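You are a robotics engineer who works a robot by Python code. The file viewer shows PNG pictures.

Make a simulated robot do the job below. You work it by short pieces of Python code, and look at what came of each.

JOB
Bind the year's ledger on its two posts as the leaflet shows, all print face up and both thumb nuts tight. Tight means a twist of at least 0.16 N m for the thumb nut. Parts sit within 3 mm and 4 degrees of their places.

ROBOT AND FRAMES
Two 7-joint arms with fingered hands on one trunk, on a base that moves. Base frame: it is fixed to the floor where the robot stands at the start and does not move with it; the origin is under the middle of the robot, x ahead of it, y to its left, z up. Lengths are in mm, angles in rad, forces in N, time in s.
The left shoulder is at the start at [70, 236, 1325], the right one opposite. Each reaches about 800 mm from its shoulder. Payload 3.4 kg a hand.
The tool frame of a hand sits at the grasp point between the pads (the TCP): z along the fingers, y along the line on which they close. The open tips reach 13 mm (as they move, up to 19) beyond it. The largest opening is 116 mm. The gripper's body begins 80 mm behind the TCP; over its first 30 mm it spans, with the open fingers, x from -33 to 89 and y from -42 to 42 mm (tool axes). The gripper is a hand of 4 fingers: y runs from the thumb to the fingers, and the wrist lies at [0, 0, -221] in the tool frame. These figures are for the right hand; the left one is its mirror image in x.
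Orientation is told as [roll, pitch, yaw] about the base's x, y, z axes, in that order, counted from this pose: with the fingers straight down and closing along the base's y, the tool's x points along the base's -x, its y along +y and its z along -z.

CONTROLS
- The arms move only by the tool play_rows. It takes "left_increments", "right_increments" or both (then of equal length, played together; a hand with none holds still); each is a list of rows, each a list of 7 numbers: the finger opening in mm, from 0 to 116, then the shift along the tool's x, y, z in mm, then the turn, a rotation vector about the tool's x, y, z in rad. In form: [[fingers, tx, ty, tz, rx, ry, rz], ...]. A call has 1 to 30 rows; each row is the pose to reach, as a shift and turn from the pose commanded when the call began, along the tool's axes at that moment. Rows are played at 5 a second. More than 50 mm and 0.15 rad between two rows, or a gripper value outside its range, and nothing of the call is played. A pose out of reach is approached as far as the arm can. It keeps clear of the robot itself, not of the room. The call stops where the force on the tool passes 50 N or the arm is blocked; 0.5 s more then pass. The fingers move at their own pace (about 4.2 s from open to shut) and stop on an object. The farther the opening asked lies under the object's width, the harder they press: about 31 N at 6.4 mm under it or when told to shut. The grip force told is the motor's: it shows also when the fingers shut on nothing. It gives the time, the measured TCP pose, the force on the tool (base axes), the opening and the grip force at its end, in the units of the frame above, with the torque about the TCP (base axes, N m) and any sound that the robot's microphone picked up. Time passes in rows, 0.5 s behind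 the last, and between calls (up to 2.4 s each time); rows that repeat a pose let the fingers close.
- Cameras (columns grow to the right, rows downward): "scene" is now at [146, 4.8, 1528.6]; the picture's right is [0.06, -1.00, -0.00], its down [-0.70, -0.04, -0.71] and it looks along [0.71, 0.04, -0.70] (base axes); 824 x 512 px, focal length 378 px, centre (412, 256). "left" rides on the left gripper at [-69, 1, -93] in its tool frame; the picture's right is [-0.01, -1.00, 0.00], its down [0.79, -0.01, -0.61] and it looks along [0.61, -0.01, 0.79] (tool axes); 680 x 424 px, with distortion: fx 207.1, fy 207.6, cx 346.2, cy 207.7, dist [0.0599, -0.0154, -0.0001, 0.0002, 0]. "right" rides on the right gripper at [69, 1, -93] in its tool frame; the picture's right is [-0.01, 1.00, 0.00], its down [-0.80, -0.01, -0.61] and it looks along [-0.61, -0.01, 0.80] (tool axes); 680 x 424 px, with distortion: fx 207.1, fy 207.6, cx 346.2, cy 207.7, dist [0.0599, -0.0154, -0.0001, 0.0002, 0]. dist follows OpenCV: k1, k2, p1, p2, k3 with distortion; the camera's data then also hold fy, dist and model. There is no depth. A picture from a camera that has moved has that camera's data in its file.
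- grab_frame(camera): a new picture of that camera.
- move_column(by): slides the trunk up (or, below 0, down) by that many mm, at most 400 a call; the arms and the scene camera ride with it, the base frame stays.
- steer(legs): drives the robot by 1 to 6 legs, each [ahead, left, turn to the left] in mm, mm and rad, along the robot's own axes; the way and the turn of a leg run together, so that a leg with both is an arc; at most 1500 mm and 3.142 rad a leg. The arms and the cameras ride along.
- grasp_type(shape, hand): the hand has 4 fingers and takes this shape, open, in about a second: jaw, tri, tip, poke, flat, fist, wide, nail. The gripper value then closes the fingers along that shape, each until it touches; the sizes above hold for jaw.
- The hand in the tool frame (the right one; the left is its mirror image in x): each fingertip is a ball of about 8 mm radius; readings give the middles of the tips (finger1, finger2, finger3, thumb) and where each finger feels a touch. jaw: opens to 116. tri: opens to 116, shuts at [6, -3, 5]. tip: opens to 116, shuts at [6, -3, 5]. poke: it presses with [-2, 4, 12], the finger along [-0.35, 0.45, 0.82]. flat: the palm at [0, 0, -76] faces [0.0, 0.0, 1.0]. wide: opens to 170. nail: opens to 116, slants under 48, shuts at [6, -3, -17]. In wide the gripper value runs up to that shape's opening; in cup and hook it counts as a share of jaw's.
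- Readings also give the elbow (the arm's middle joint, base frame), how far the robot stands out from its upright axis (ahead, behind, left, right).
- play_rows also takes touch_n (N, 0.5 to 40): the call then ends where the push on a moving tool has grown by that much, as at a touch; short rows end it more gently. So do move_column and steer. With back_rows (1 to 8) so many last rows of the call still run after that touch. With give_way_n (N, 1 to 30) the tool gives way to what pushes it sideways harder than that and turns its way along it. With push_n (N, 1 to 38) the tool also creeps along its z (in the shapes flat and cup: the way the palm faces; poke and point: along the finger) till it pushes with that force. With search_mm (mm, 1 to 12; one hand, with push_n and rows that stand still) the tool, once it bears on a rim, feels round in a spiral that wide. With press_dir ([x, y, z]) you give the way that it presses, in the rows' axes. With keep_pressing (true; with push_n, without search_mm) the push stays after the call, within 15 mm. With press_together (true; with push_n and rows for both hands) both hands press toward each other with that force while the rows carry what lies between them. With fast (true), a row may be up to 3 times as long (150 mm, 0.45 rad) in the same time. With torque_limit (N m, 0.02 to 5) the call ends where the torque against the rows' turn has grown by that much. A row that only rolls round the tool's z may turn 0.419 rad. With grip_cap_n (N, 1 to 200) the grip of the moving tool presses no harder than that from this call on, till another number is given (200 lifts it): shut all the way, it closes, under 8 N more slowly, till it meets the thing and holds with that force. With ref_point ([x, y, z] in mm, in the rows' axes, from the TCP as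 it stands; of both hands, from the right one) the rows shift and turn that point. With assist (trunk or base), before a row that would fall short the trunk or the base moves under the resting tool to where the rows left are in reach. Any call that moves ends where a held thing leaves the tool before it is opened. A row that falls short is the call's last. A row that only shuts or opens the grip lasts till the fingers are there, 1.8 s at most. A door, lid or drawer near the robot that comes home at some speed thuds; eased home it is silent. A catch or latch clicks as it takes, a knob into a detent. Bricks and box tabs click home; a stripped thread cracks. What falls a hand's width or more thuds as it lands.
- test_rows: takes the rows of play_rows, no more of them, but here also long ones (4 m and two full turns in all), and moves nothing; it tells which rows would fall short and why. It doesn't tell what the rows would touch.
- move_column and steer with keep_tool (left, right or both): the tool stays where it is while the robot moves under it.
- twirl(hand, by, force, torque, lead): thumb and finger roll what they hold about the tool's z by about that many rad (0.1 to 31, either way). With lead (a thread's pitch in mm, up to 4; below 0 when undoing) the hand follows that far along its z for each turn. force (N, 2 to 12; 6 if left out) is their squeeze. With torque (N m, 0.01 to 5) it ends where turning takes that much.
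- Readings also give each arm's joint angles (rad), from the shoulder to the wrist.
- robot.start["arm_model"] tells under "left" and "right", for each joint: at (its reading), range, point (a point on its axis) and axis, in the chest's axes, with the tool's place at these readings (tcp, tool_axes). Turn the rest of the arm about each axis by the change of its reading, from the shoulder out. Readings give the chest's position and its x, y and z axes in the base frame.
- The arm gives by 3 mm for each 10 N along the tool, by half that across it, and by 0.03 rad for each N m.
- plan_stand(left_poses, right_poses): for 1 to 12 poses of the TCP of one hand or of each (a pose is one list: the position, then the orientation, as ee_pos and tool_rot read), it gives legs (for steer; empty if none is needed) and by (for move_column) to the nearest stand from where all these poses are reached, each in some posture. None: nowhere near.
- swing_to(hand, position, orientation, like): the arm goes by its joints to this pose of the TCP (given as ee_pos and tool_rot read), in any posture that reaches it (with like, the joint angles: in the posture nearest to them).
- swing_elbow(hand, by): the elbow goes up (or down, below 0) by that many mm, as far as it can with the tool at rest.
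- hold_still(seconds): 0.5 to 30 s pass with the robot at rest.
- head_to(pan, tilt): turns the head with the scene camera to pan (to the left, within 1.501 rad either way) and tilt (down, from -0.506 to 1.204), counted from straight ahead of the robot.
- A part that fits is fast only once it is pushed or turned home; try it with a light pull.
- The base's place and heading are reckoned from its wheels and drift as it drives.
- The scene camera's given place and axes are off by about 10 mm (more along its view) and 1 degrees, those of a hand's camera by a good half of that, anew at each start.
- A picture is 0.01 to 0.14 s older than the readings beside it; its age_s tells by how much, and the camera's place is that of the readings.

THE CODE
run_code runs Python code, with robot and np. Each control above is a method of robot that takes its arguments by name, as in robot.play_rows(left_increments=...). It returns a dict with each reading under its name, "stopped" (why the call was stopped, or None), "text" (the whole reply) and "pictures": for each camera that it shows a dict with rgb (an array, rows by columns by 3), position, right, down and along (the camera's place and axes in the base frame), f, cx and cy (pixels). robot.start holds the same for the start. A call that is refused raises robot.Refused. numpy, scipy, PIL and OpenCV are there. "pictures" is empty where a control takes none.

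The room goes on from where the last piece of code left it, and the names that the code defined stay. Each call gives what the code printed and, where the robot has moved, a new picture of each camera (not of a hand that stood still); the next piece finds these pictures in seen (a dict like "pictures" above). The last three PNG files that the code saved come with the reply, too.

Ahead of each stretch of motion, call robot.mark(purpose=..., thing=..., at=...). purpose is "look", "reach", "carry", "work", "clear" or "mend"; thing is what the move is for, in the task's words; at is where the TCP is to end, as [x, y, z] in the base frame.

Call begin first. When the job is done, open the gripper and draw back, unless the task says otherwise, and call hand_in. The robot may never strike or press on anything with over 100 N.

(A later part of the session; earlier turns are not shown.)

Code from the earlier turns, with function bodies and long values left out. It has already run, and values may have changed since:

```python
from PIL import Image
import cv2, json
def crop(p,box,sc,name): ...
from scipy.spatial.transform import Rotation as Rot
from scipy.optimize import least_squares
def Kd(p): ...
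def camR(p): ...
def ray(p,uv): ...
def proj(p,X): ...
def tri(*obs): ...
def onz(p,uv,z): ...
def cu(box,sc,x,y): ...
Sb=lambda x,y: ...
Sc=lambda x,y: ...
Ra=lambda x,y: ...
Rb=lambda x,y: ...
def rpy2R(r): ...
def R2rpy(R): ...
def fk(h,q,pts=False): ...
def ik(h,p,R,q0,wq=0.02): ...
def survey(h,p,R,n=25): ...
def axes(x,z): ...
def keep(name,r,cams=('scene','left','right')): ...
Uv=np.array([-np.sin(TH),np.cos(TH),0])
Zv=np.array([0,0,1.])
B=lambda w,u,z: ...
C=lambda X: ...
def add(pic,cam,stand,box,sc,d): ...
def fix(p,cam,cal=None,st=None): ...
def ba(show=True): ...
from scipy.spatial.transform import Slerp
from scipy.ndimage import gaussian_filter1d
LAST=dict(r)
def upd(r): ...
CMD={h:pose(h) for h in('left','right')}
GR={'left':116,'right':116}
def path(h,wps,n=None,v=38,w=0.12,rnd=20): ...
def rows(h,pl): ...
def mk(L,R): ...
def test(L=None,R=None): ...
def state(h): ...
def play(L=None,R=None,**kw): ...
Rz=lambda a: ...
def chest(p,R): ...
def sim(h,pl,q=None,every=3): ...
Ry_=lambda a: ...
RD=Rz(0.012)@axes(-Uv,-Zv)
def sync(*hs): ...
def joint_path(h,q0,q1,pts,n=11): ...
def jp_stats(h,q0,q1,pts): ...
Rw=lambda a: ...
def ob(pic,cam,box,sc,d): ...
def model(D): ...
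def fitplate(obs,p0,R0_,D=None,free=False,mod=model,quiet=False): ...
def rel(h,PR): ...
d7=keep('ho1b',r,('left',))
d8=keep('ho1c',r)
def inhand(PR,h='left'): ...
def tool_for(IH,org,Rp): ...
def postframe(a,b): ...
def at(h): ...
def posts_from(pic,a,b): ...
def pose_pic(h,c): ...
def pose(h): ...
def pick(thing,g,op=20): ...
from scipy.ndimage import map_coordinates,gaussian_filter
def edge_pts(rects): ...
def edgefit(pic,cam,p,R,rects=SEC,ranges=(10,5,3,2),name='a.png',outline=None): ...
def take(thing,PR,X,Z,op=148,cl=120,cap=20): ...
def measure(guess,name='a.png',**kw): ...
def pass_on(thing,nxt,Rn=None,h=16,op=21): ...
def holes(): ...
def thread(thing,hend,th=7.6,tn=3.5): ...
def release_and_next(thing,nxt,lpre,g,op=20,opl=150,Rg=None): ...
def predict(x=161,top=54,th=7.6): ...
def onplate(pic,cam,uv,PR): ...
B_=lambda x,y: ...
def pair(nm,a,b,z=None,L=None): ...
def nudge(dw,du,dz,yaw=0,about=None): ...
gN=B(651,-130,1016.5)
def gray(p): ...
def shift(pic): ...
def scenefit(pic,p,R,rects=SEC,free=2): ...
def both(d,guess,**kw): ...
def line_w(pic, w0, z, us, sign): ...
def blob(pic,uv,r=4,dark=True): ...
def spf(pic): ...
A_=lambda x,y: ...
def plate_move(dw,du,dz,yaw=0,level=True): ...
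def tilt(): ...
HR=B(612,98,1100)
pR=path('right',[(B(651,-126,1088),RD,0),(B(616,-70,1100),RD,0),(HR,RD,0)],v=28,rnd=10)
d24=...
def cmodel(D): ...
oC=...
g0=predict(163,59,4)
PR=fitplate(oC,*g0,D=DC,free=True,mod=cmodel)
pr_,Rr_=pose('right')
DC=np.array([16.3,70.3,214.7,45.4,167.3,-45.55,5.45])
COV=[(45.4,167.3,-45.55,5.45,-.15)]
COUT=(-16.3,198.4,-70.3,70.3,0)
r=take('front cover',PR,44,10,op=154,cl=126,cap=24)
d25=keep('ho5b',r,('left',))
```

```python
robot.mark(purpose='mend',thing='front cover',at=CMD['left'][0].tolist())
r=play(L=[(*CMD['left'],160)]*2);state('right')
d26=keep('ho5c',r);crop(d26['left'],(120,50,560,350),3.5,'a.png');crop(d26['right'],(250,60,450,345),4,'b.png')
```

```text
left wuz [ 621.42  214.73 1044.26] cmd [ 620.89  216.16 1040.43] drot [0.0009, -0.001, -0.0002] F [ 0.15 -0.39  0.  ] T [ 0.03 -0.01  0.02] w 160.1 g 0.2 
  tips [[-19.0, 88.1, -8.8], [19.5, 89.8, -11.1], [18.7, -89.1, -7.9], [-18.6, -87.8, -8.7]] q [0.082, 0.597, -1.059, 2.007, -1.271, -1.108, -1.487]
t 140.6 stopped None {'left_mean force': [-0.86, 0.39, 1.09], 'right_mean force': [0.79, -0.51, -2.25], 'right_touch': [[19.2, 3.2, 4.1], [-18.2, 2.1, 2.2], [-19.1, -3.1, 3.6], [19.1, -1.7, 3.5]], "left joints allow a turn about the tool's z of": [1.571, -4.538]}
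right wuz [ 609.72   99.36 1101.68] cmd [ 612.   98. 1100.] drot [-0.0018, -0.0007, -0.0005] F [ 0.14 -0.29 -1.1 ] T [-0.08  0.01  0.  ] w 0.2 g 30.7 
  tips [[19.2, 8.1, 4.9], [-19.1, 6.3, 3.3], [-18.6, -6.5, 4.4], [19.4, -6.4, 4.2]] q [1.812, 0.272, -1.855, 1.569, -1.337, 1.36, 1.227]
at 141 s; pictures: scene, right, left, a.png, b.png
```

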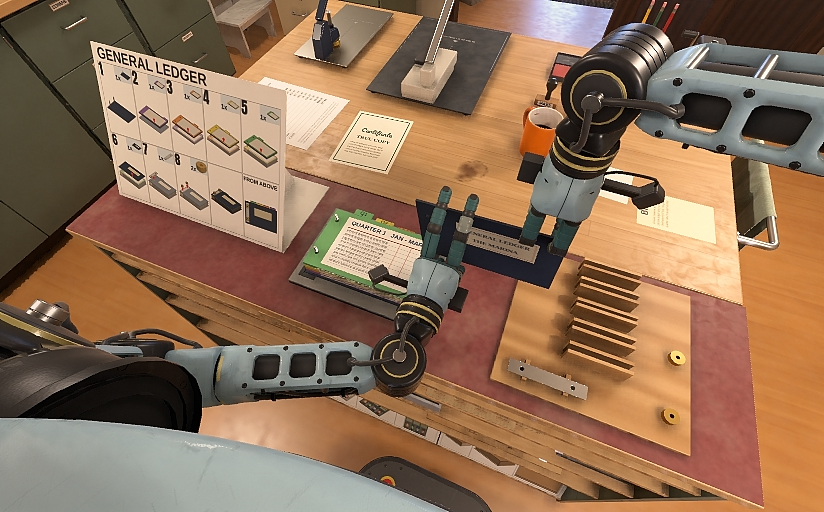

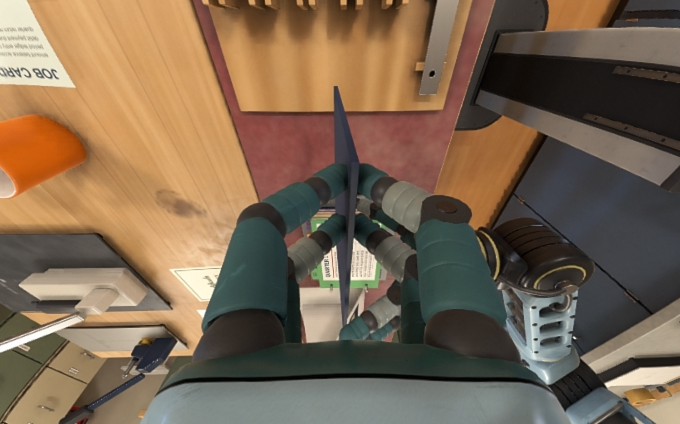

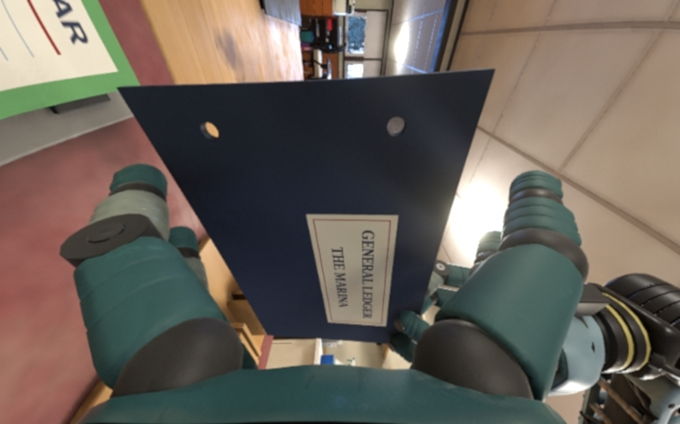

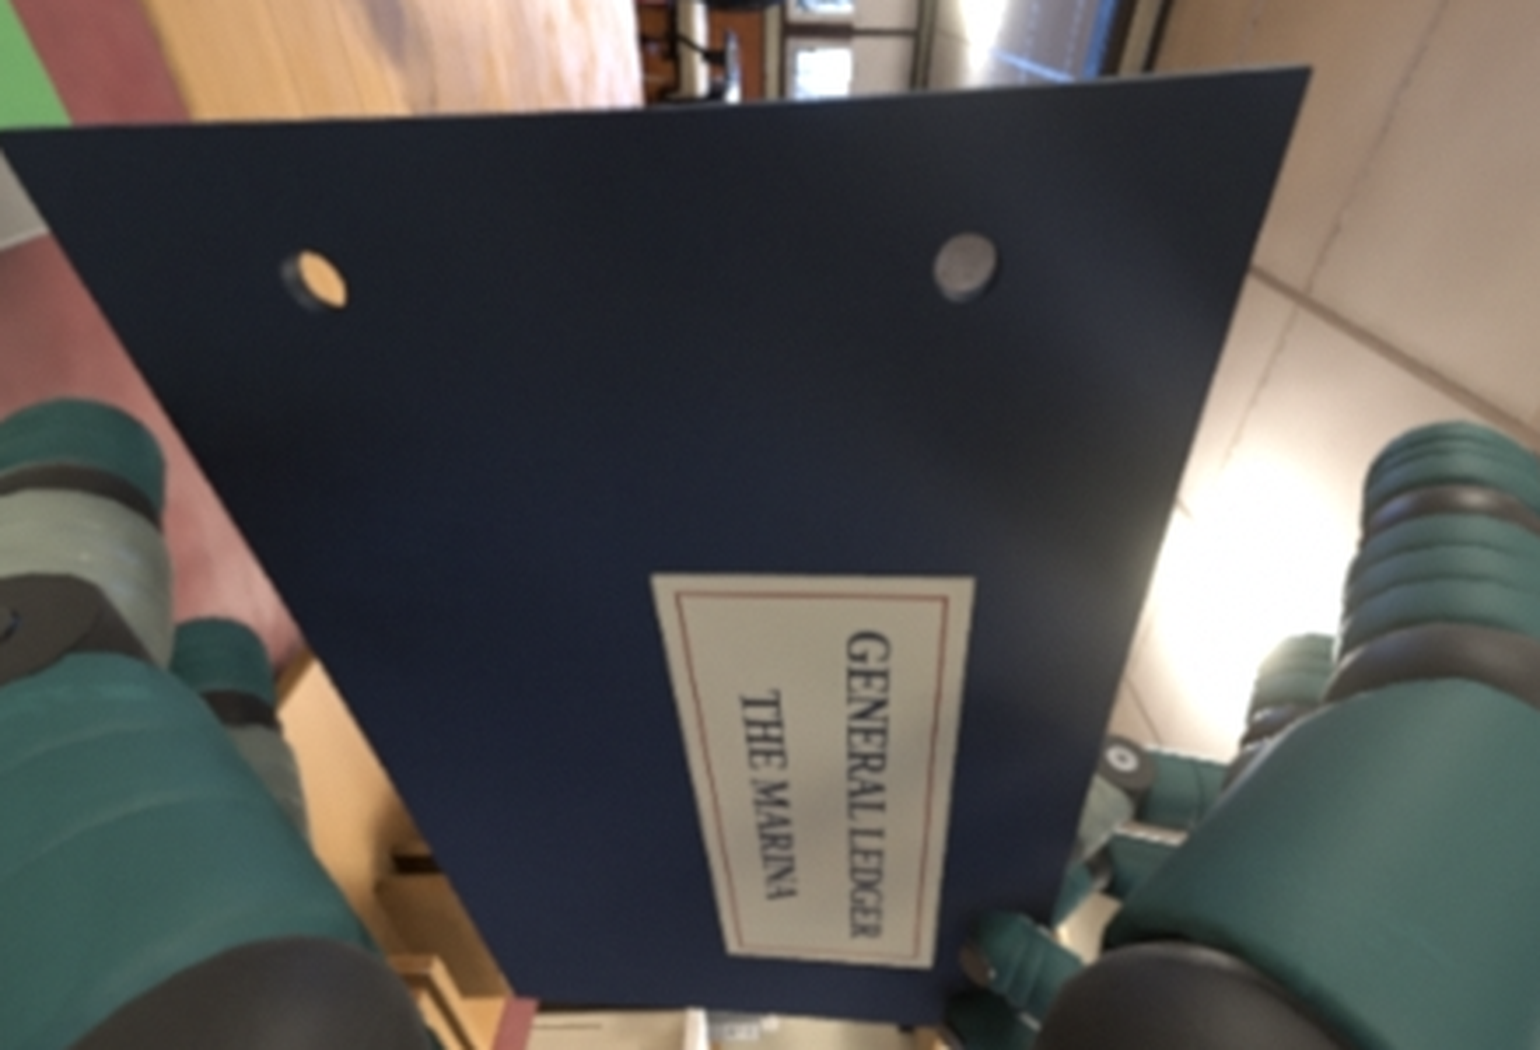

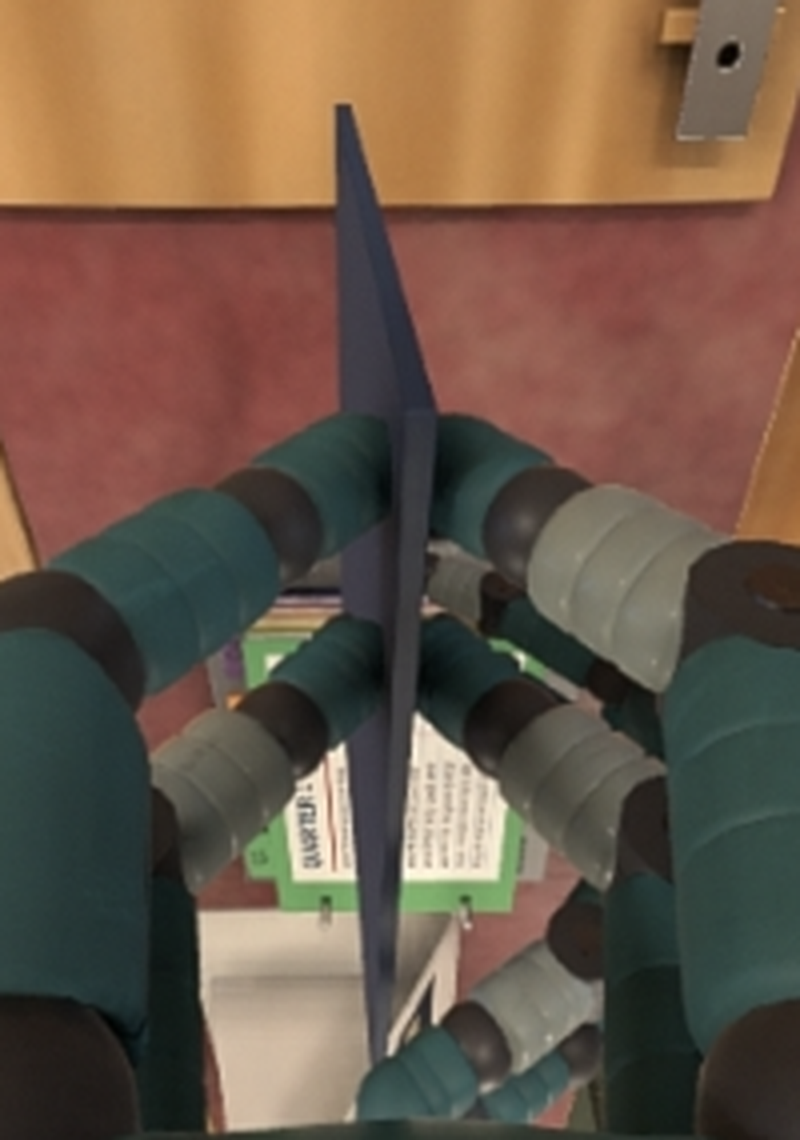

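```python
p,R=pose_pic('left',d7['left']);a,b=edgefit(d7['left'],'left',p+R@[-66,0,-5],R,name=None);print('Q4 before closing',R.T@(a+b@[66,0,0]-p))
p,R=pose_pic('left',d8['left']);a,b=edgefit(d8['left'],'left',p+R@[-66,0,-2],R,name=None);print('Q4 after closing',R.T@(a+b@[66,0,0]-p))
oC=ob(d26['left'],'left',(120,50),3.5,dict(hb=(314,281),ht=(967,268),st=(1313,66),rb=(513,995),lb=(650,574),lt=(976,578),lrb=(728,953),lrt=(932,968)))
oC+=[(d26['left'],'left','sb',np.array([117.5,88.2]))]
p,R=pose('left');PR=fitplate(oC,p+R@[-45,10,0],R,D=DC,mod=cmodel);print(rel('left',PR))
pr_,Rr_=pose('right');print(((pr_+np.array(LAST['right_touch'])@Rr_.T)-PR[0])@PR[1])
print('left tips in the cover frame',((p+np.array(LAST['left_fingertips'])@R.T)-PR[0])@PR[1])
```

```text
edges 107 inl 106 med 0.19
Q4 before closing [-0.36  2.32 -5.23]
edges 107 inl 106 med 0.20
Q4 after closing [-0.58  1.28 -1.96]
rms 0.32 max 0.76 
(array([-41.41,  16.45,  -2.21]), [0.0851, 0.0186, -0.0723])
[[181.01 -57.01  -2.93]
 [143.84 -61.7   -2.58]
 [142.67 -59.85   2.42]
 [180.79 -57.12   2.  ]]
left tips in the cover frame [[  17.38   72.28  -12.35]
 [  55.71   76.58  -14.19]
 [  67.6  -100.99    4.3 ]
 [  30.32 -102.49    2.81]]
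at 141 s; pictures: none, as the robot has not moved
```

```python
sync('left')
g=PR[0]+PR[1]@[70,0,6.0]
robot.mark(purpose='mend',thing='front cover',at=g.tolist())
r=play(L=path('left',[(PR[0]+PR[1]@[62,0,1],PR[1],160),(g,PR[1],160)],n=6,rnd=2)+[(g,PR[1],149)])
d27=keep('ho5d',r);crop(d27['left'],(110,0,570,340),3.4,'a.png');crop(d27['right'],(290,150,420,345),6,'b.png')
```

```text
left wuz [ 623.15  186.11 1030.61] cmd [ 623.92  186.19 1033.52] drot [0.0024, 0.0049, 0.001] F [ 0.33 -0.26 -0.3 ] T [-0.01 -0.03  0.01] w 151.4 g 2.6 
  tips [[-19.2, 83.1, -4.6], [18.7, 80.6, -5.8], [19.2, -82.5, -5.3], [-18.6, -82.4, -6.4]] q [0.112, 0.489, -1.112, 1.838, -1.433, -1.115, -1.304]
t 143.3 stopped None {'right_touch': [[18.6, 3.1, 4.3], [-18.4, 1.0, 2.5], [-19.2, -3.2, 4.1], [19.2, -1.9, 4.3]], "left joints allow a turn about the tool's z of": [1.745, -4.189]}
at 143 s; pictures: scene, left, a.png, b.png
```

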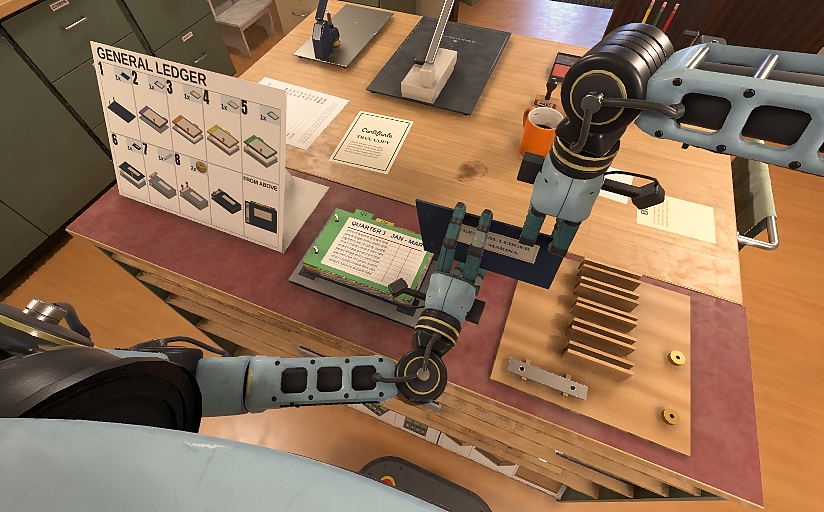

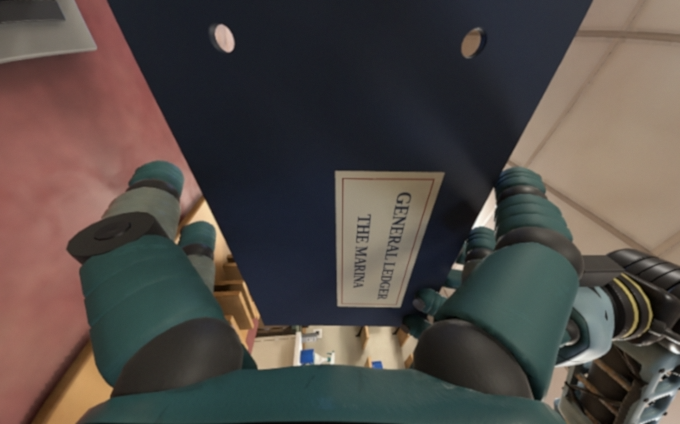

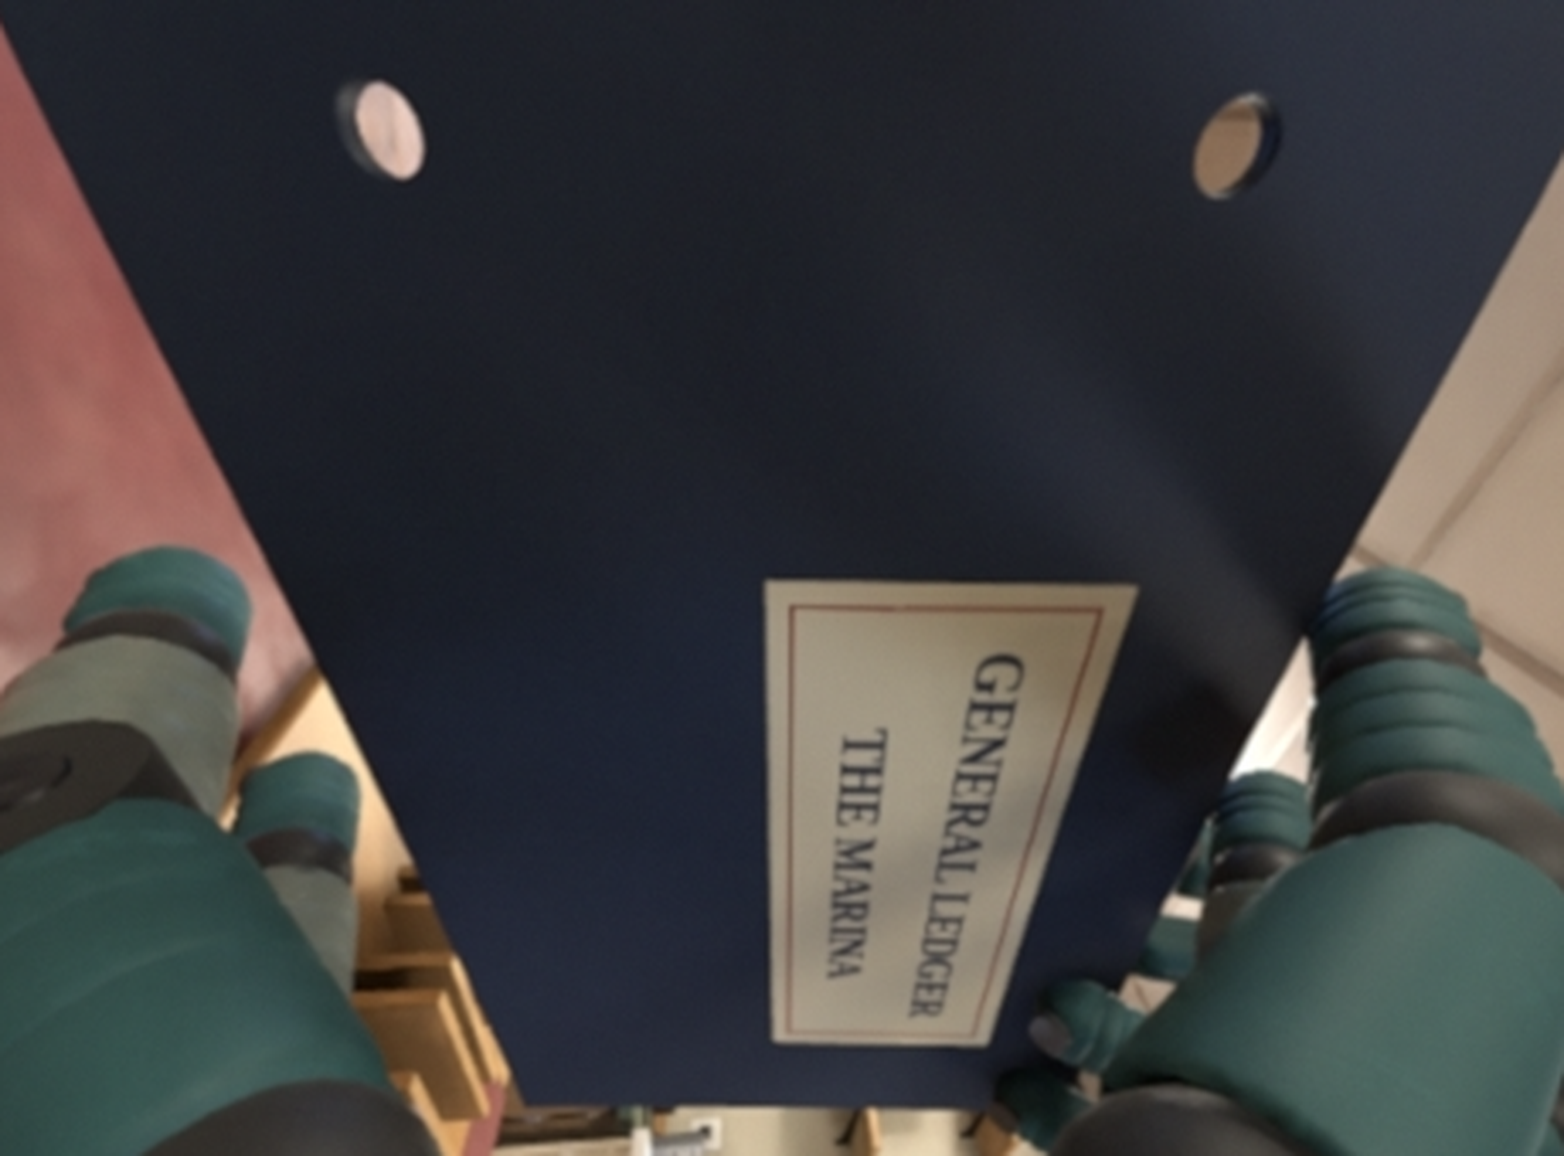

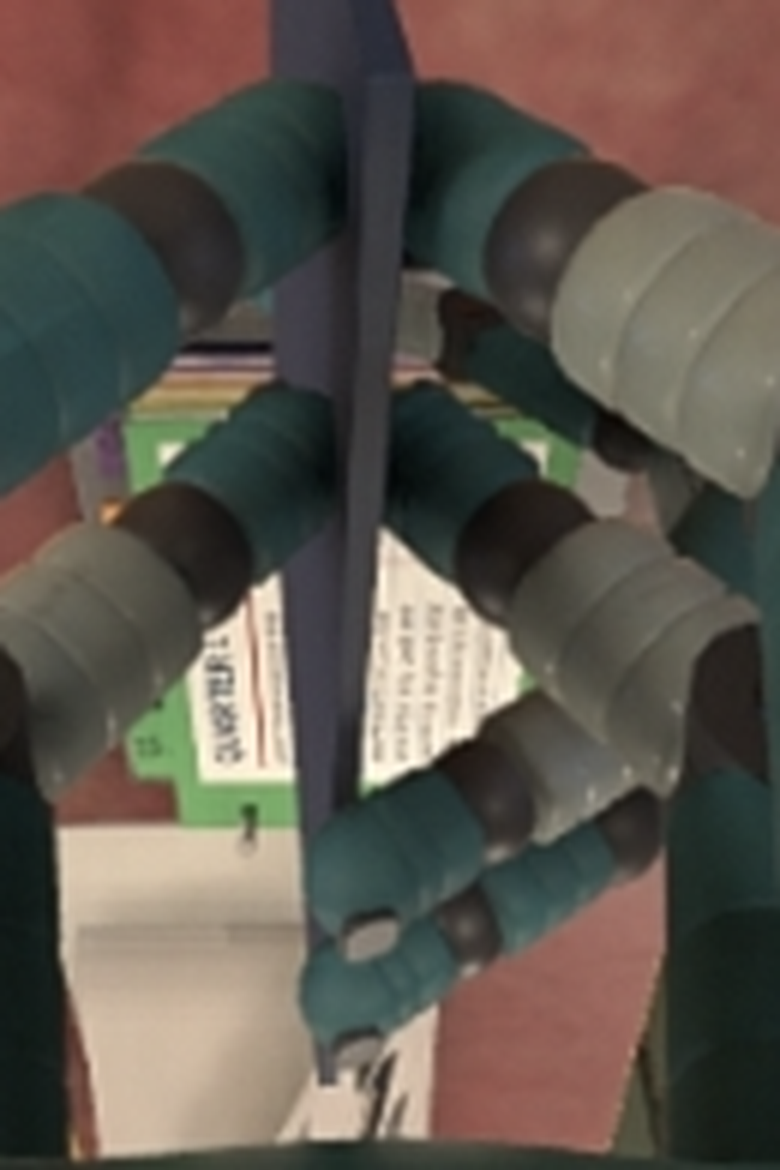

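```python
def coverfit(pic,p,R,name='a.png',free=False,ranges=(8,4,2,2)):
    pf=fix(pic,'left');wh=gaussian_filter(pic['rgb'].astype(float)[...,0],0.6);D=DC.copy()
    def pts(D):
        a,b=edge_pts([(D[3],D[4],D[5],D[6],-.15)]);c,e=edge_pts([(-D[0],D[2]-D[0],-D[1],D[1],0)]);return np.r_[a,c],np.r_[b,-e]
    for rg in ranges:
        Pm,Nm=pts(D);Tm=np.cross(Nm,[0,0,1])
        uv=proj(pf,p+Pm@R.T);tg=proj(pf,p+(Pm+Tm*.5)@R.T)-uv;tg/=np.linalg.norm(tg,axis=1)[:,None];n=np.c_[-tg[:,1],tg[:,0]]
        n*=np.sign(((proj(pf,p+(Pm+Nm*.5)@R.T)-uv)*n).sum(1))[:,None]
        ss=np.arange(-rg-1,rg+1.01,.1);S=uv[:,None]+ss[None,:,None]*n[:,None]
        g=-gaussian_filter1d(map_coordinates(wh,[S[...,1]-.5,S[...,0]-.5],order=3,mode='nearest'),3,axis=1,order=1)
        k=g.argmax(1);st=g.max(1);ok=(st>0.4*np.median(st))&(k>2)&(k<len(ss)-3)&(uv[:,1]>6);tgt=uv+ss[k][:,None]*n
        f=lambda x:(((proj(pf,p+x[:3]+Pm@(R@Rot.from_rotvec(x[3:]).as_matrix()).T)-tgt)*n).sum(1))[ok]
        q=least_squares(f,np.zeros(6),loss='soft_l1',f_scale=.3,x_scale='jac');p=p+q.x[:3];R=R@Rot.from_rotvec(q.x[3:]).as_matrix()
    print('edges',ok.sum(),'inl',(np.abs(q.fun)<.5).sum(),'med %.2f'%np.median(np.abs(q.fun)))
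    if name:
        sc=2.5;im=cv2.resize(pic['rgb'],None,fx=sc,fy=sc,interpolation=cv2.INTER_CUBIC);an=np.linspace(0,6.28,14)
        for u,v in proj(pf,p+np.r_[Pm,[(3.6*np.cos(a),y+3.6*np.sin(a),0) for y in(40,-40) for a in an]]@R.T)*sc: cv2.circle(im,(int(u),int(v)),1,(0,255,255),-1)
        Image.fromarray(im).save(name)
    return p,R
def cmeasure(guess,name=None):
    pic=robot.grab_frame(camera='left')['pictures']['left'];p,R=pose_pic('left',pic)
    a,b=coverfit(pic,p+R@guess[0],R@guess[1],name);IH=(R.T@(a-p),R.T@b)
    print('in hand',IH[0],Rot.from_matrix(IH[1]).as_rotvec().round(4).tolist(),'\n tips in cover frame',((np.array(LAST['left_fingertips'])-IH[0])@IH[1]).round(1).tolist());return IH
IH=cmeasure((np.array([-70,-3,-6.]),np.eye(3)))
p,R=pose('left');PR=(p+R@IH[0],R@IH[1])
print([onplate(d27['left'],'left',cu((110,0),3.4,*uv),PR) for uv in((381,130),(1238,145))])
pr3=fix(d27['right'],'right')
print('tips',(proj(pr3,p+np.array(LAST['left_fingertips'])@R.T)-(290,150))*6)
print('edge',(proj(pr3,[PR[0]+PR[1]@[x,-70.3,z] for x in(-16.3,51,89,198.4) for z in(0,4)])-(290,150))*6)
```

```text
edges 188 inl 175 med 0.10
in hand [-69.71  -3.62  -5.89] [-0.0042, 0.002, -0.0014] 
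 tips in cover frame [[50.4, 86.8, 1.7], [88.3, 84.3, 0.6], [89.0, -78.8, 0.4], [51.2, -78.7, -0.7]]
[array([ 0.31, 40.19,  0.  ]), array([  0.1 , -39.94,  -0.  ])]
tips [[273.5  282.61]
 [277.81 158.67]
 [354.12 861.42]
 [352.93 983.2 ]]
edge [[ 331.82 1086.24]
 [ 310.57 1088.34]
 [ 342.32  925.62]
 [ 316.28  927.87]
 [ 350.66  798.62]
 [ 320.81  800.91]
 [ 399.76   66.29]
 [ 347.05   67.61]]
at 143 s; pictures: none, as the robot has not moved
```

```python
p,R=CMD['left']
r=play(L=[(p+R@[0,-3.4,0.5],R,149)])
IH=cmeasure((IH[0]+[0,3.4,-.5],IH[1]))
zf=(IH[0]+IH[1]@[70,0,0])[2]
if abs(IH[0][1])<1.3 and -7.6<zf<-5.6:
    r=play(L=[(*CMD['left'],134)]*2,grip_cap_n=7)
    IH=cmeasure(IH,'a.png');state('right')
```

```text
left wuz [ 623.28  186.98 1034.29] cmd [ 624.06  186.45 1036.94] drot [0.0031, 0.0033, 0.0017] F [-0.3  -0.04 -2.3 ] T [ 0.09 -0.04  0.  ] w 145.0 g 0.0 
  tips [[-18.3, 80.0, -3.5], [18.8, 78.3, -3.8], [19.1, -79.6, -3.7], [-18.9, -80.6, -5.2]] q [0.112, 0.492, -1.108, 1.852, -1.428, -1.115, -1.316]
t 144.2 stopped None {'left_touch': [None, [19.0, 69.8, -7.5], None, None], 'right_touch': [[19.1, 2.7, 3.8], [-18.2, 0.1, 3.3], [-18.5, -3.0, 4.7], [18.9, -1.2, 3.8]], "left joints allow a turn about the tool's z of": [1.745, -4.189]}
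edges 184 inl 170 med 0.10
in hand [-69.74  -0.99  -5.29] [-0.0064, 0.0052, -0.002] 
 tips in cover frame [[51.3, 81.1, 2.6], [88.4, 79.5, 2.5], [89.0, -78.4, 1.6], [51.0, -79.5, -0.2]]
left wuz [ 623.47  185.34 1035.14] cmd [ 624.06  186.45 1036.94] drot [0.0001, 0.002, 0.0006] F [-1.3  -0.06  0.1 ] T [-0.03 -0.05 -0.06] w 140.7 g 7.0 
  tips [[-19.2, 78.6, -2.7], [18.9, 78.2, -3.4], [19.2, -78.8, -1.3], [-18.8, -77.0, -3.1]] q [0.11, 0.494, -1.11, 1.854, -1.429, -1.115, -1.314]
t 145.2 stopped None {'left_mean force': [-0.92, 0.43, -0.11], 'left_touch': [[-19.2, 71.0, -4.8], [19.5, 71.1, -4.4], [19.5, -69.3, -4.3], [-19.6, -69.8, -4.4]], 'right_mean force': [0.64, -0.29, -0.6], 'right_touch': [[19.2, 3.4, 4.2], [-18.3, 1.4, 3.6], [-19.1, -3.9, 3.4], [19.9, -1.6, 4.2]], "left joints allow a turn about the tool's z of": [1.745, -4.189]}
edges 183 inl 165 med 0.11
in hand [-70.05  -0.49  -3.44] [-0.0006, 0.0101, 0.0024] 
 tips in cover frame [[51.0, 79.0, 1.3], [89.1, 78.5, 1.0], [89.0, -78.5, 3.0], [51.1, -76.6, 0.8]]
right wuz [ 610.49   99.25 1101.51] cmd [ 612.   98. 1100.] drot [-0.0016, -0.0019, -0.004] F [ 1.29 -0.65 -1.5 ] T [-0.05 -0.04 -0.09] w 0.3 g 30.8 
  tips [[19.2, 8.1, 4.9], [-19.1, 6.3, 3.3], [-18.6, -6.5, 4.4], [19.4, -6.4, 4.2]] q [1.813, 0.272, -1.855, 1.571, -1.337, 1.358, 1.23]
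at 145 s; pictures: scene, left, a.png
```

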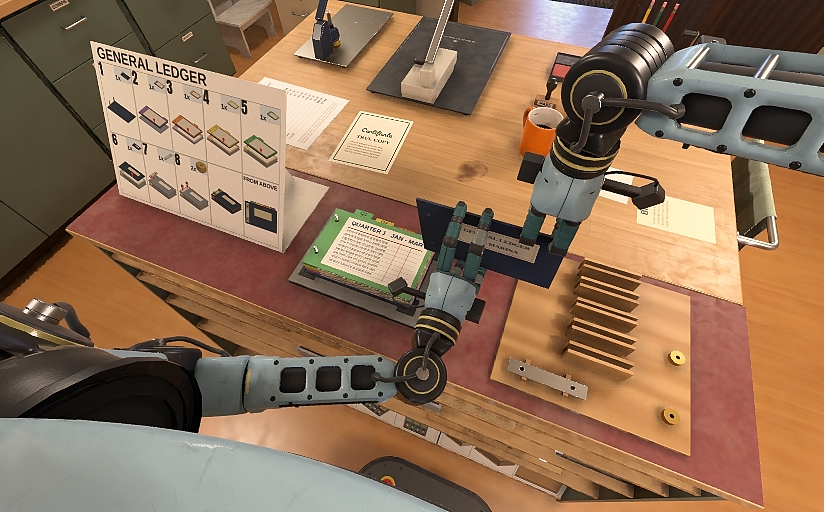

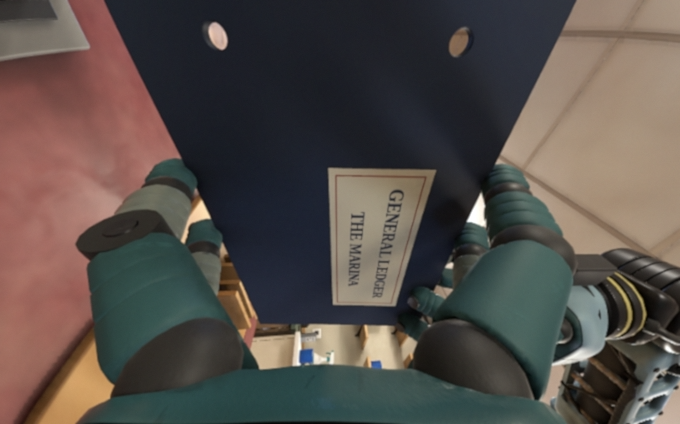

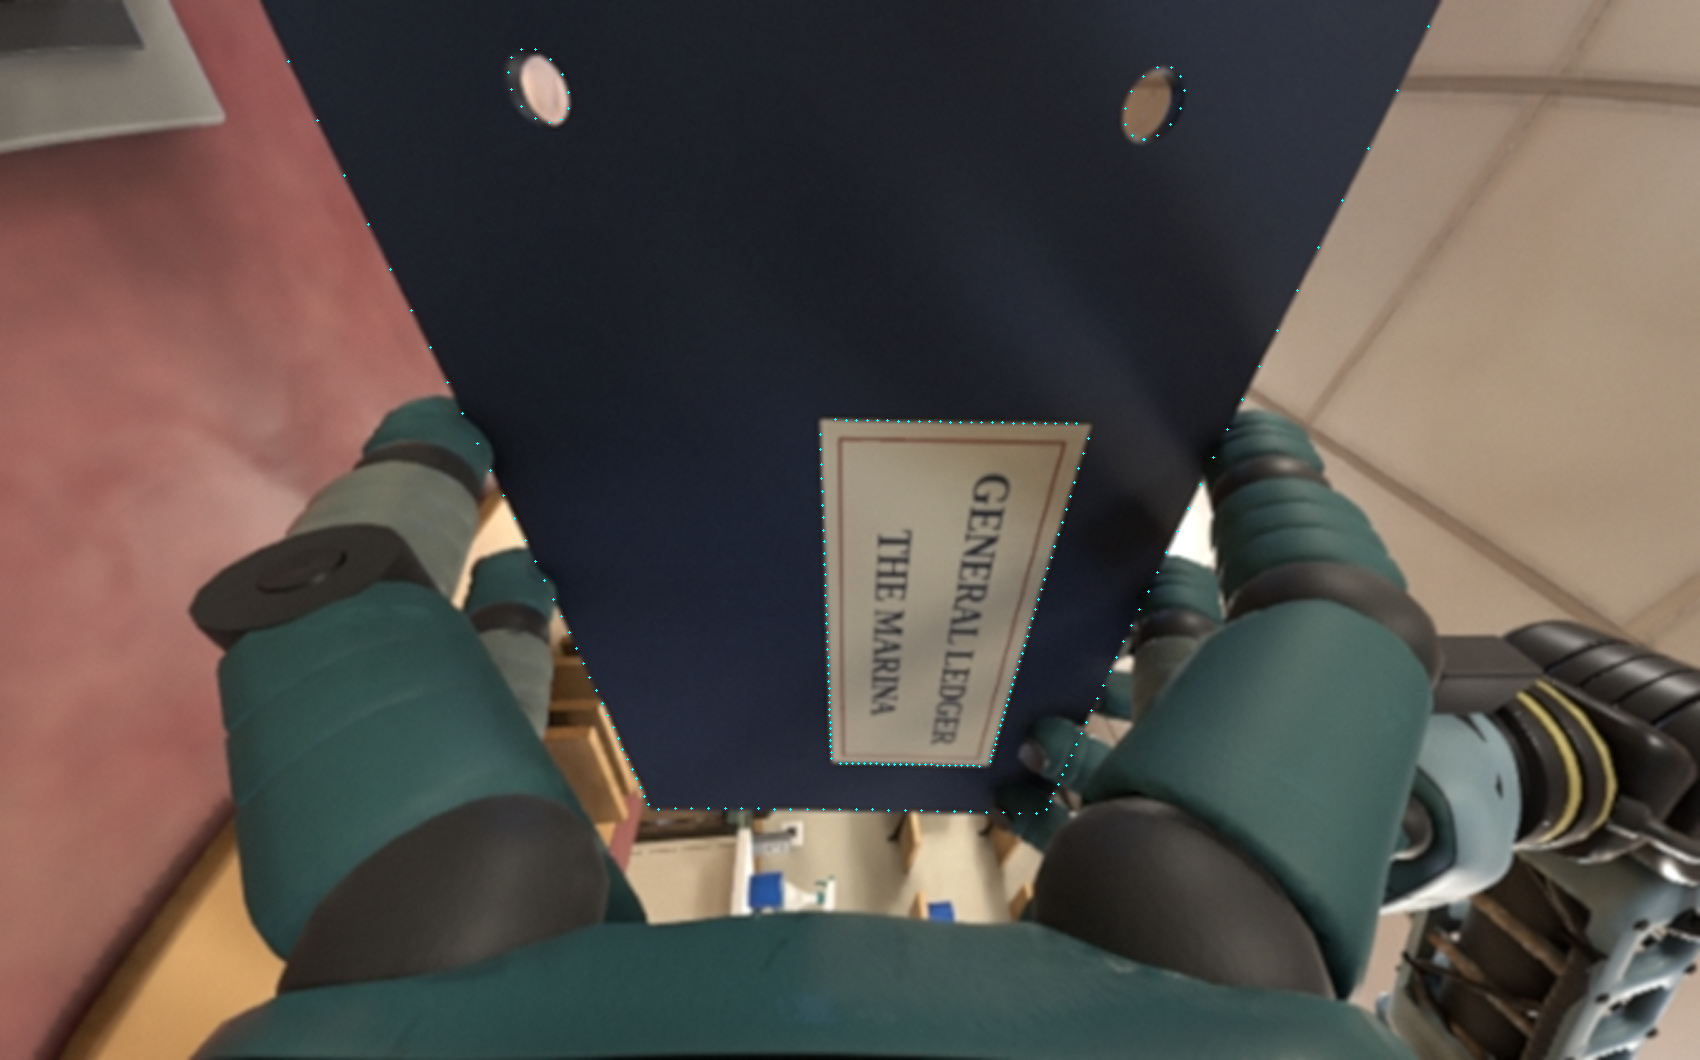

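```python
robot.mark(purpose='clear',thing='front cover',at=CMD['right'][0].tolist())
r=play(R=[(*CMD['right'],18)]);I0=IH
IH=cmeasure(IH);print(r.get('left_touch'),r['left_grip_force'])
ntouch=lambda r,h:sum(t is not None for t in r.get(h+'_touch',[]))
PARK=B(520,-170,1150)
if ntouch(r,'left')==4 and np.linalg.norm(IH[0]-I0[0])<1.5:
    p,R=CMD['right']
    pR=path('right',[(p+Zv*45,R,18),(p+Zv*50-Uv*90,R,18),(PARK,RD,18)],v=28,rnd=10)
    PM,PRt=postframe(B(564.8,454.6,944.7),B(644.8,455.75,944.7))
    hv,Rh=tool_for(IH,PM+Zv*9.5+Uv*1.5,PRt);gl=GR['left'];p,R=CMD['left']
    mid=Slerp([0,1],Rot.from_matrix([R,Rh]));pm=(p+hv)/2;pm[2]=1040
    pL=[(p,R,gl)]*3+path('left',[(pm,mid(.5).as_matrix(),gl),(hv+Zv*28,Rh,gl),(hv,Rh,gl)],v=20,w=0.10,rnd=10)
    t=robot.test_rows(**mk(pL,pR))['text'];assert 'short' not in t,t
    robot.mark(purpose='carry',thing='front cover',at=hv.tolist())
    r=play(pL,pR);IH=cmeasure(IH);holes()
    d28=keep('hover5',r);crop(d28['left'],(185,5,495,75),5,'a.png')
```

```text
right wuz [ 610.65   98.24 1102.79] cmd [ 612.   98. 1100.] drot [0.0012, -0.0013, -0.001] F [ 0.45 -0.35  1.4 ] T [-0.    0.03  0.01] w 20.3 g 0.1 
  tips [[19.7, 16.0, 3.5], [-19.6, 17.5, 4.3], [-19.1, -18.2, 4.1], [18.7, -16.7, 4.2]] q [1.812, 0.272, -1.855, 1.569, -1.337, 1.358, 1.225]
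t 146.2 stopped None {'left_mean force': [-0.86, 0.31, -0.37], 'left_touch': [[-19.4, 70.9, -4.9], [19.0, 70.0, -4.8], [19.2, -70.1, -4.8], [-18.6, -70.5, -5.6]], 'right_mean force': [0.91, -0.17, -0.23], "right joints allow a turn about the tool's z of": [2.094, -4.189]}
edges 186 inl 168 med 0.11
in hand [-70.05  -0.36  -3.91] [-0.0021, 0.0005, 0.0035] 
 tips in cover frame [[51.5, 77.8, 1.4], [89.2, 78.2, 0.7], [88.7, -77.3, 1.3], [51.0, -76.8, 0.7]]
[[-19.4, 70.9, -4.9], [19.0, 70.0, -4.8], [19.2, -70.1, -4.8], [-18.6, -70.5, -5.6]] 6.8
left wuz [604.34 386.15 946.45] cmd [605.7  386.63 950.25] drot [0.0046, -0.0011, 0.0038] F [ 0.01 -0.1   0.  ] T [ 0.04 -0.02  0.02] w 141.9 g 7.1 
  tips [[-19.4, 77.7, -2.1], [18.9, 78.2, -3.4], [18.9, -77.3, -2.5], [-18.8, -77.0, -3.1]] q [0.497, 0.819, -0.663, 1.754, 0.923, -1.658, -2.539]
right wuz [ 519.29 -169.07 1152.01] cmd [ 520. -170. 1150.] drot [0.0027, -0.0037, -0.0006] F [ 0.42 -0.15 -0.4 ] T [-0.02 -0.03  0.  ] w 20.3 g 0.1 
  tips [[19.7, 16.0, 3.5], [-19.6, 17.5, 4.3], [-18.9, -16.8, 4.5], [18.7, -16.7, 4.2]] q [2.028, 1.342, -1.88, 2.243, -1.408, 1.613, 0.874]
t 151.8 stopped None {'left_touch': [[-19.3, 71.5, -5.4], [18.7, 70.9, -5.0], [18.9, -69.9, -5.5], [-19.2, -70.9, -4.7]], "left joints allow a turn about the tool's z of": [0.524, -5.236], "right joints allow a turn about the tool's z of": [2.094, -3.84]}
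edges 148 inl 143 med 0.11
in hand [-70.09  -0.64  -4.04] [-0.0024, -0.0019, 0.0031] 
 tips in cover frame [[50.9, 78.2, 2.0], [89.2, 78.6, 0.7], [88.7, -76.9, 1.2], [51.0, -76.5, 0.7]]
holes [array([563.46, 455.47, 950.84]), array([643.45, 456.96, 950.86]), array([607.08, 261.25, 949.47])]
at 152 s; pictures: scene, right, left, a.png
```

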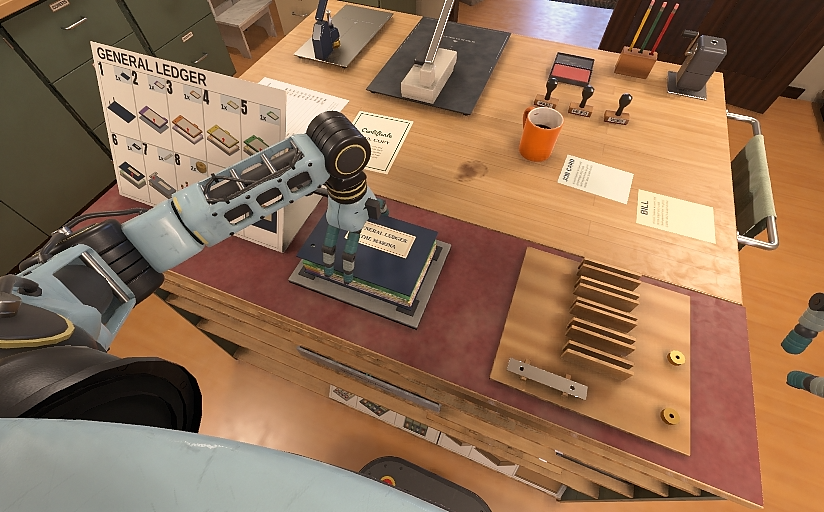

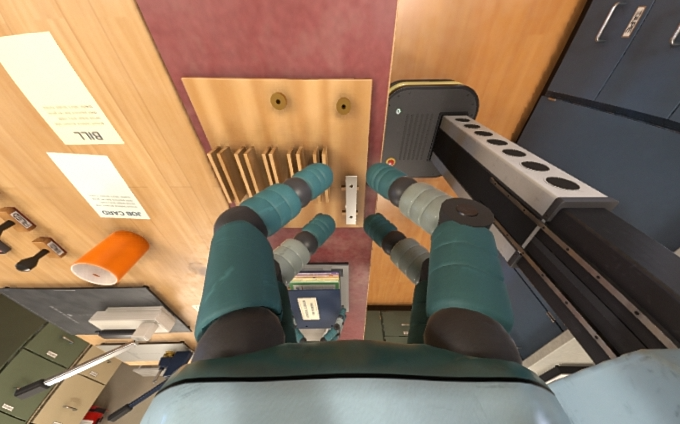

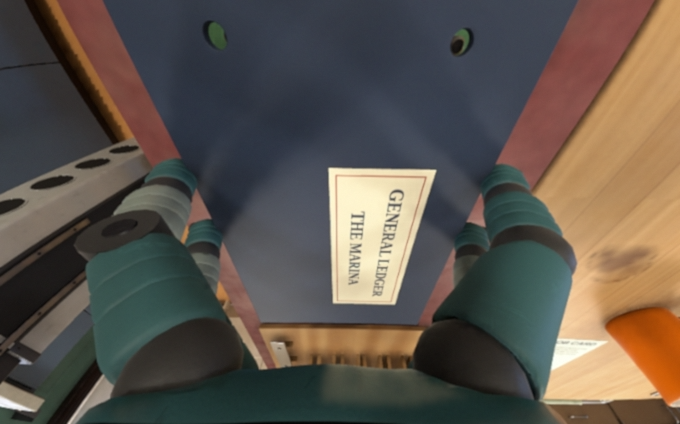

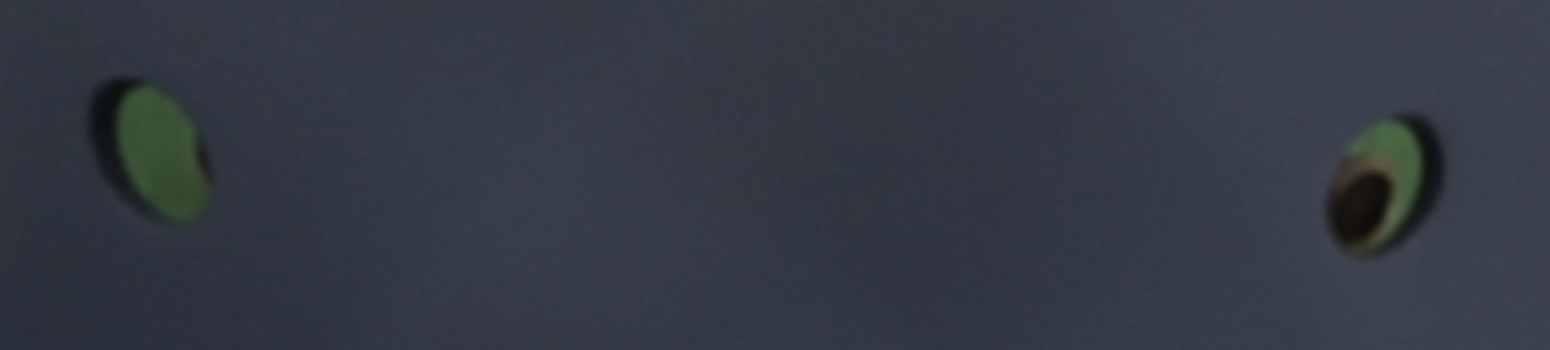

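```python
pf=fix(d28['left'],'left');A_=lambda x,y:cu((185,5),5,x,y)
pair('holes',A_(150,151),A_(1385,185),L=80)
pair('tips',A_(229,170),A_(1361,206),L=80)
crop(d28['left'],(195,15,240,60),16,'a.png');crop(d28['left'],(440,20,485,65),16,'b.png')
```

```text
holes [563.32 455.28 950.69] [643.31 456.85 950.69] mid [603.31 456.06 950.69] len 80.0 yaw 0.0197
tips [565.06 454.63 943.64] [645.05 455.87 943.64] mid [605.06 455.25 943.64] len 80.0 yaw 0.0155
at 152 s; pictures: a.png, b.png
```

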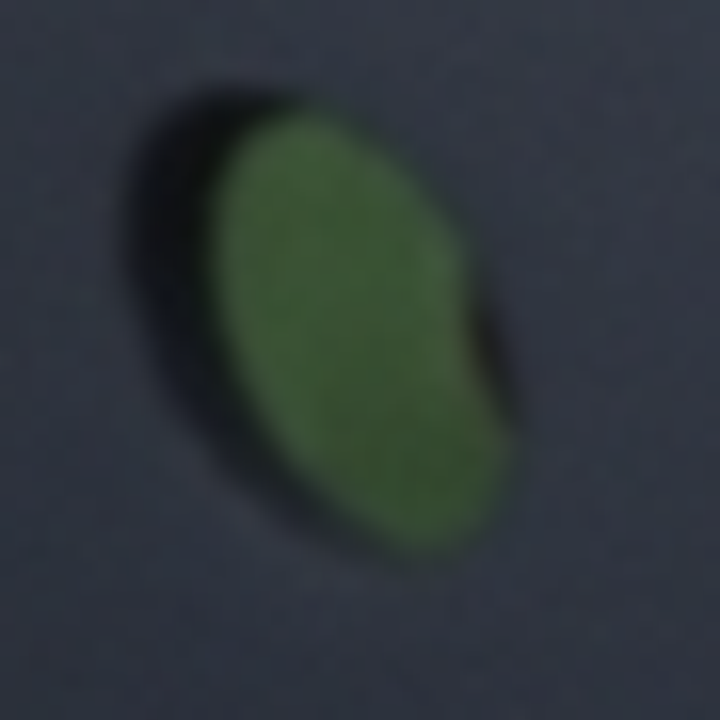

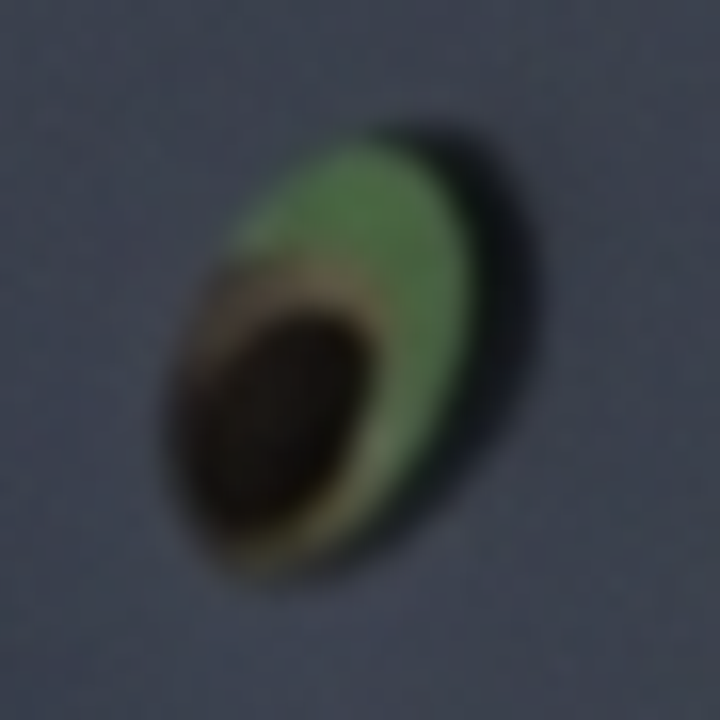

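```python
r=play(L=[plate_move(1.45,-0.6,-1.6,-0.003,level=False)])
d29=keep('hover5b',r,('left',));crop(d29['left'],(185,5,495,75),5,'a.png')
```

```text
left wuz [606.77 386.73 946.18] cmd [606.94 386.03 948.65] drot [0.0055, -0.0011, 0.0066] F [ 0.11 -0.09 -0.5 ] T [ 0.03 -0.02  0.01] w 141.9 g 6.8 
  tips [[-19.4, 77.7, -2.1], [18.9, 78.2, -3.4], [18.9, -77.3, -2.5], [-18.8, -77.0, -3.1]] q [0.501, 0.812, -0.665, 1.742, 0.92, -1.655, -2.545]
t 152.4 stopped None {'left_touch': [[-18.9, 71.7, -5.5], [18.6, 71.2, -3.9], [19.1, -70.6, -5.3], [-18.8, -69.9, -5.0]], "left joints allow a turn about the tool's z of": [0.524, -5.236]}
at 152 s; pictures: scene, a.png
```

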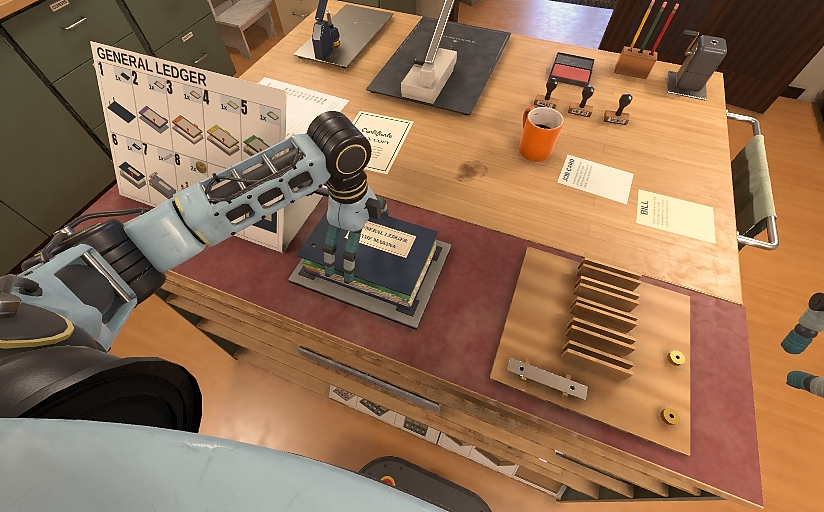

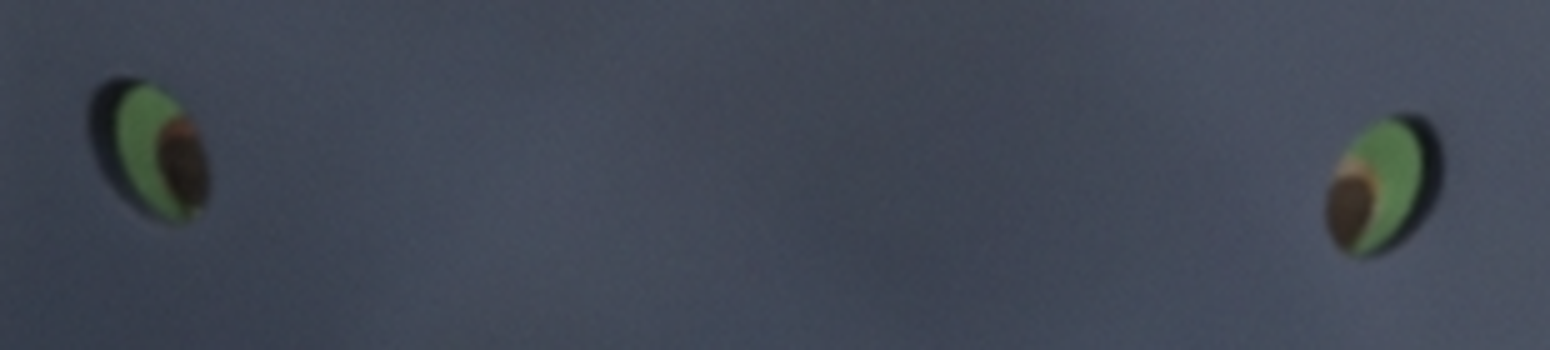

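```python
pf=fix(d29['left'],'left')
pair('holes',A_(150,151),A_(1385,185),L=80)
pair('tips',A_(190,172),A_(1342,212),L=80)
r=play(L=[plate_move(0.1,-0.8,-0.6,-0.002,level=False)])
d30=keep('hover5c',r,('left',));crop(d30['left'],(185,5,495,75),5,'a.png')
```

```text
holes [565.77 455.86 950.49] [645.76 457.42 950.49] mid [605.77 456.64 950.49] len 80.0 yaw 0.0194
tips [565.58 454.96 945.23] [645.58 456.07 945.23] mid [605.58 455.52 945.23] len 80.0 yaw 0.0138
left wuz [607.37 385.61 946.  ] cmd [606.9  385.23 948.05] drot [0.0051, -0.0024, 0.0005] F [ 0.54 -0.34  1.4 ] T [0.03 0.02 0.01] w 141.9 g 6.5 
  tips [[-19.4, 77.7, -2.1], [18.9, 78.2, -3.4], [18.9, -77.3, -2.5], [-18.8, -77.0, -3.1]] q [0.504, 0.81, -0.67, 1.74, 0.918, -1.655, -2.552]
t 153.2 stopped None {'left_touch': [[-19.8, 70.4, -5.4], [19.2, 70.9, -4.6], [19.2, -70.2, -4.7], [-19.5, -69.5, -5.4]], "left joints allow a turn about the tool's z of": [0.524, -5.236]}
at 153 s; pictures: scene, a.png
```

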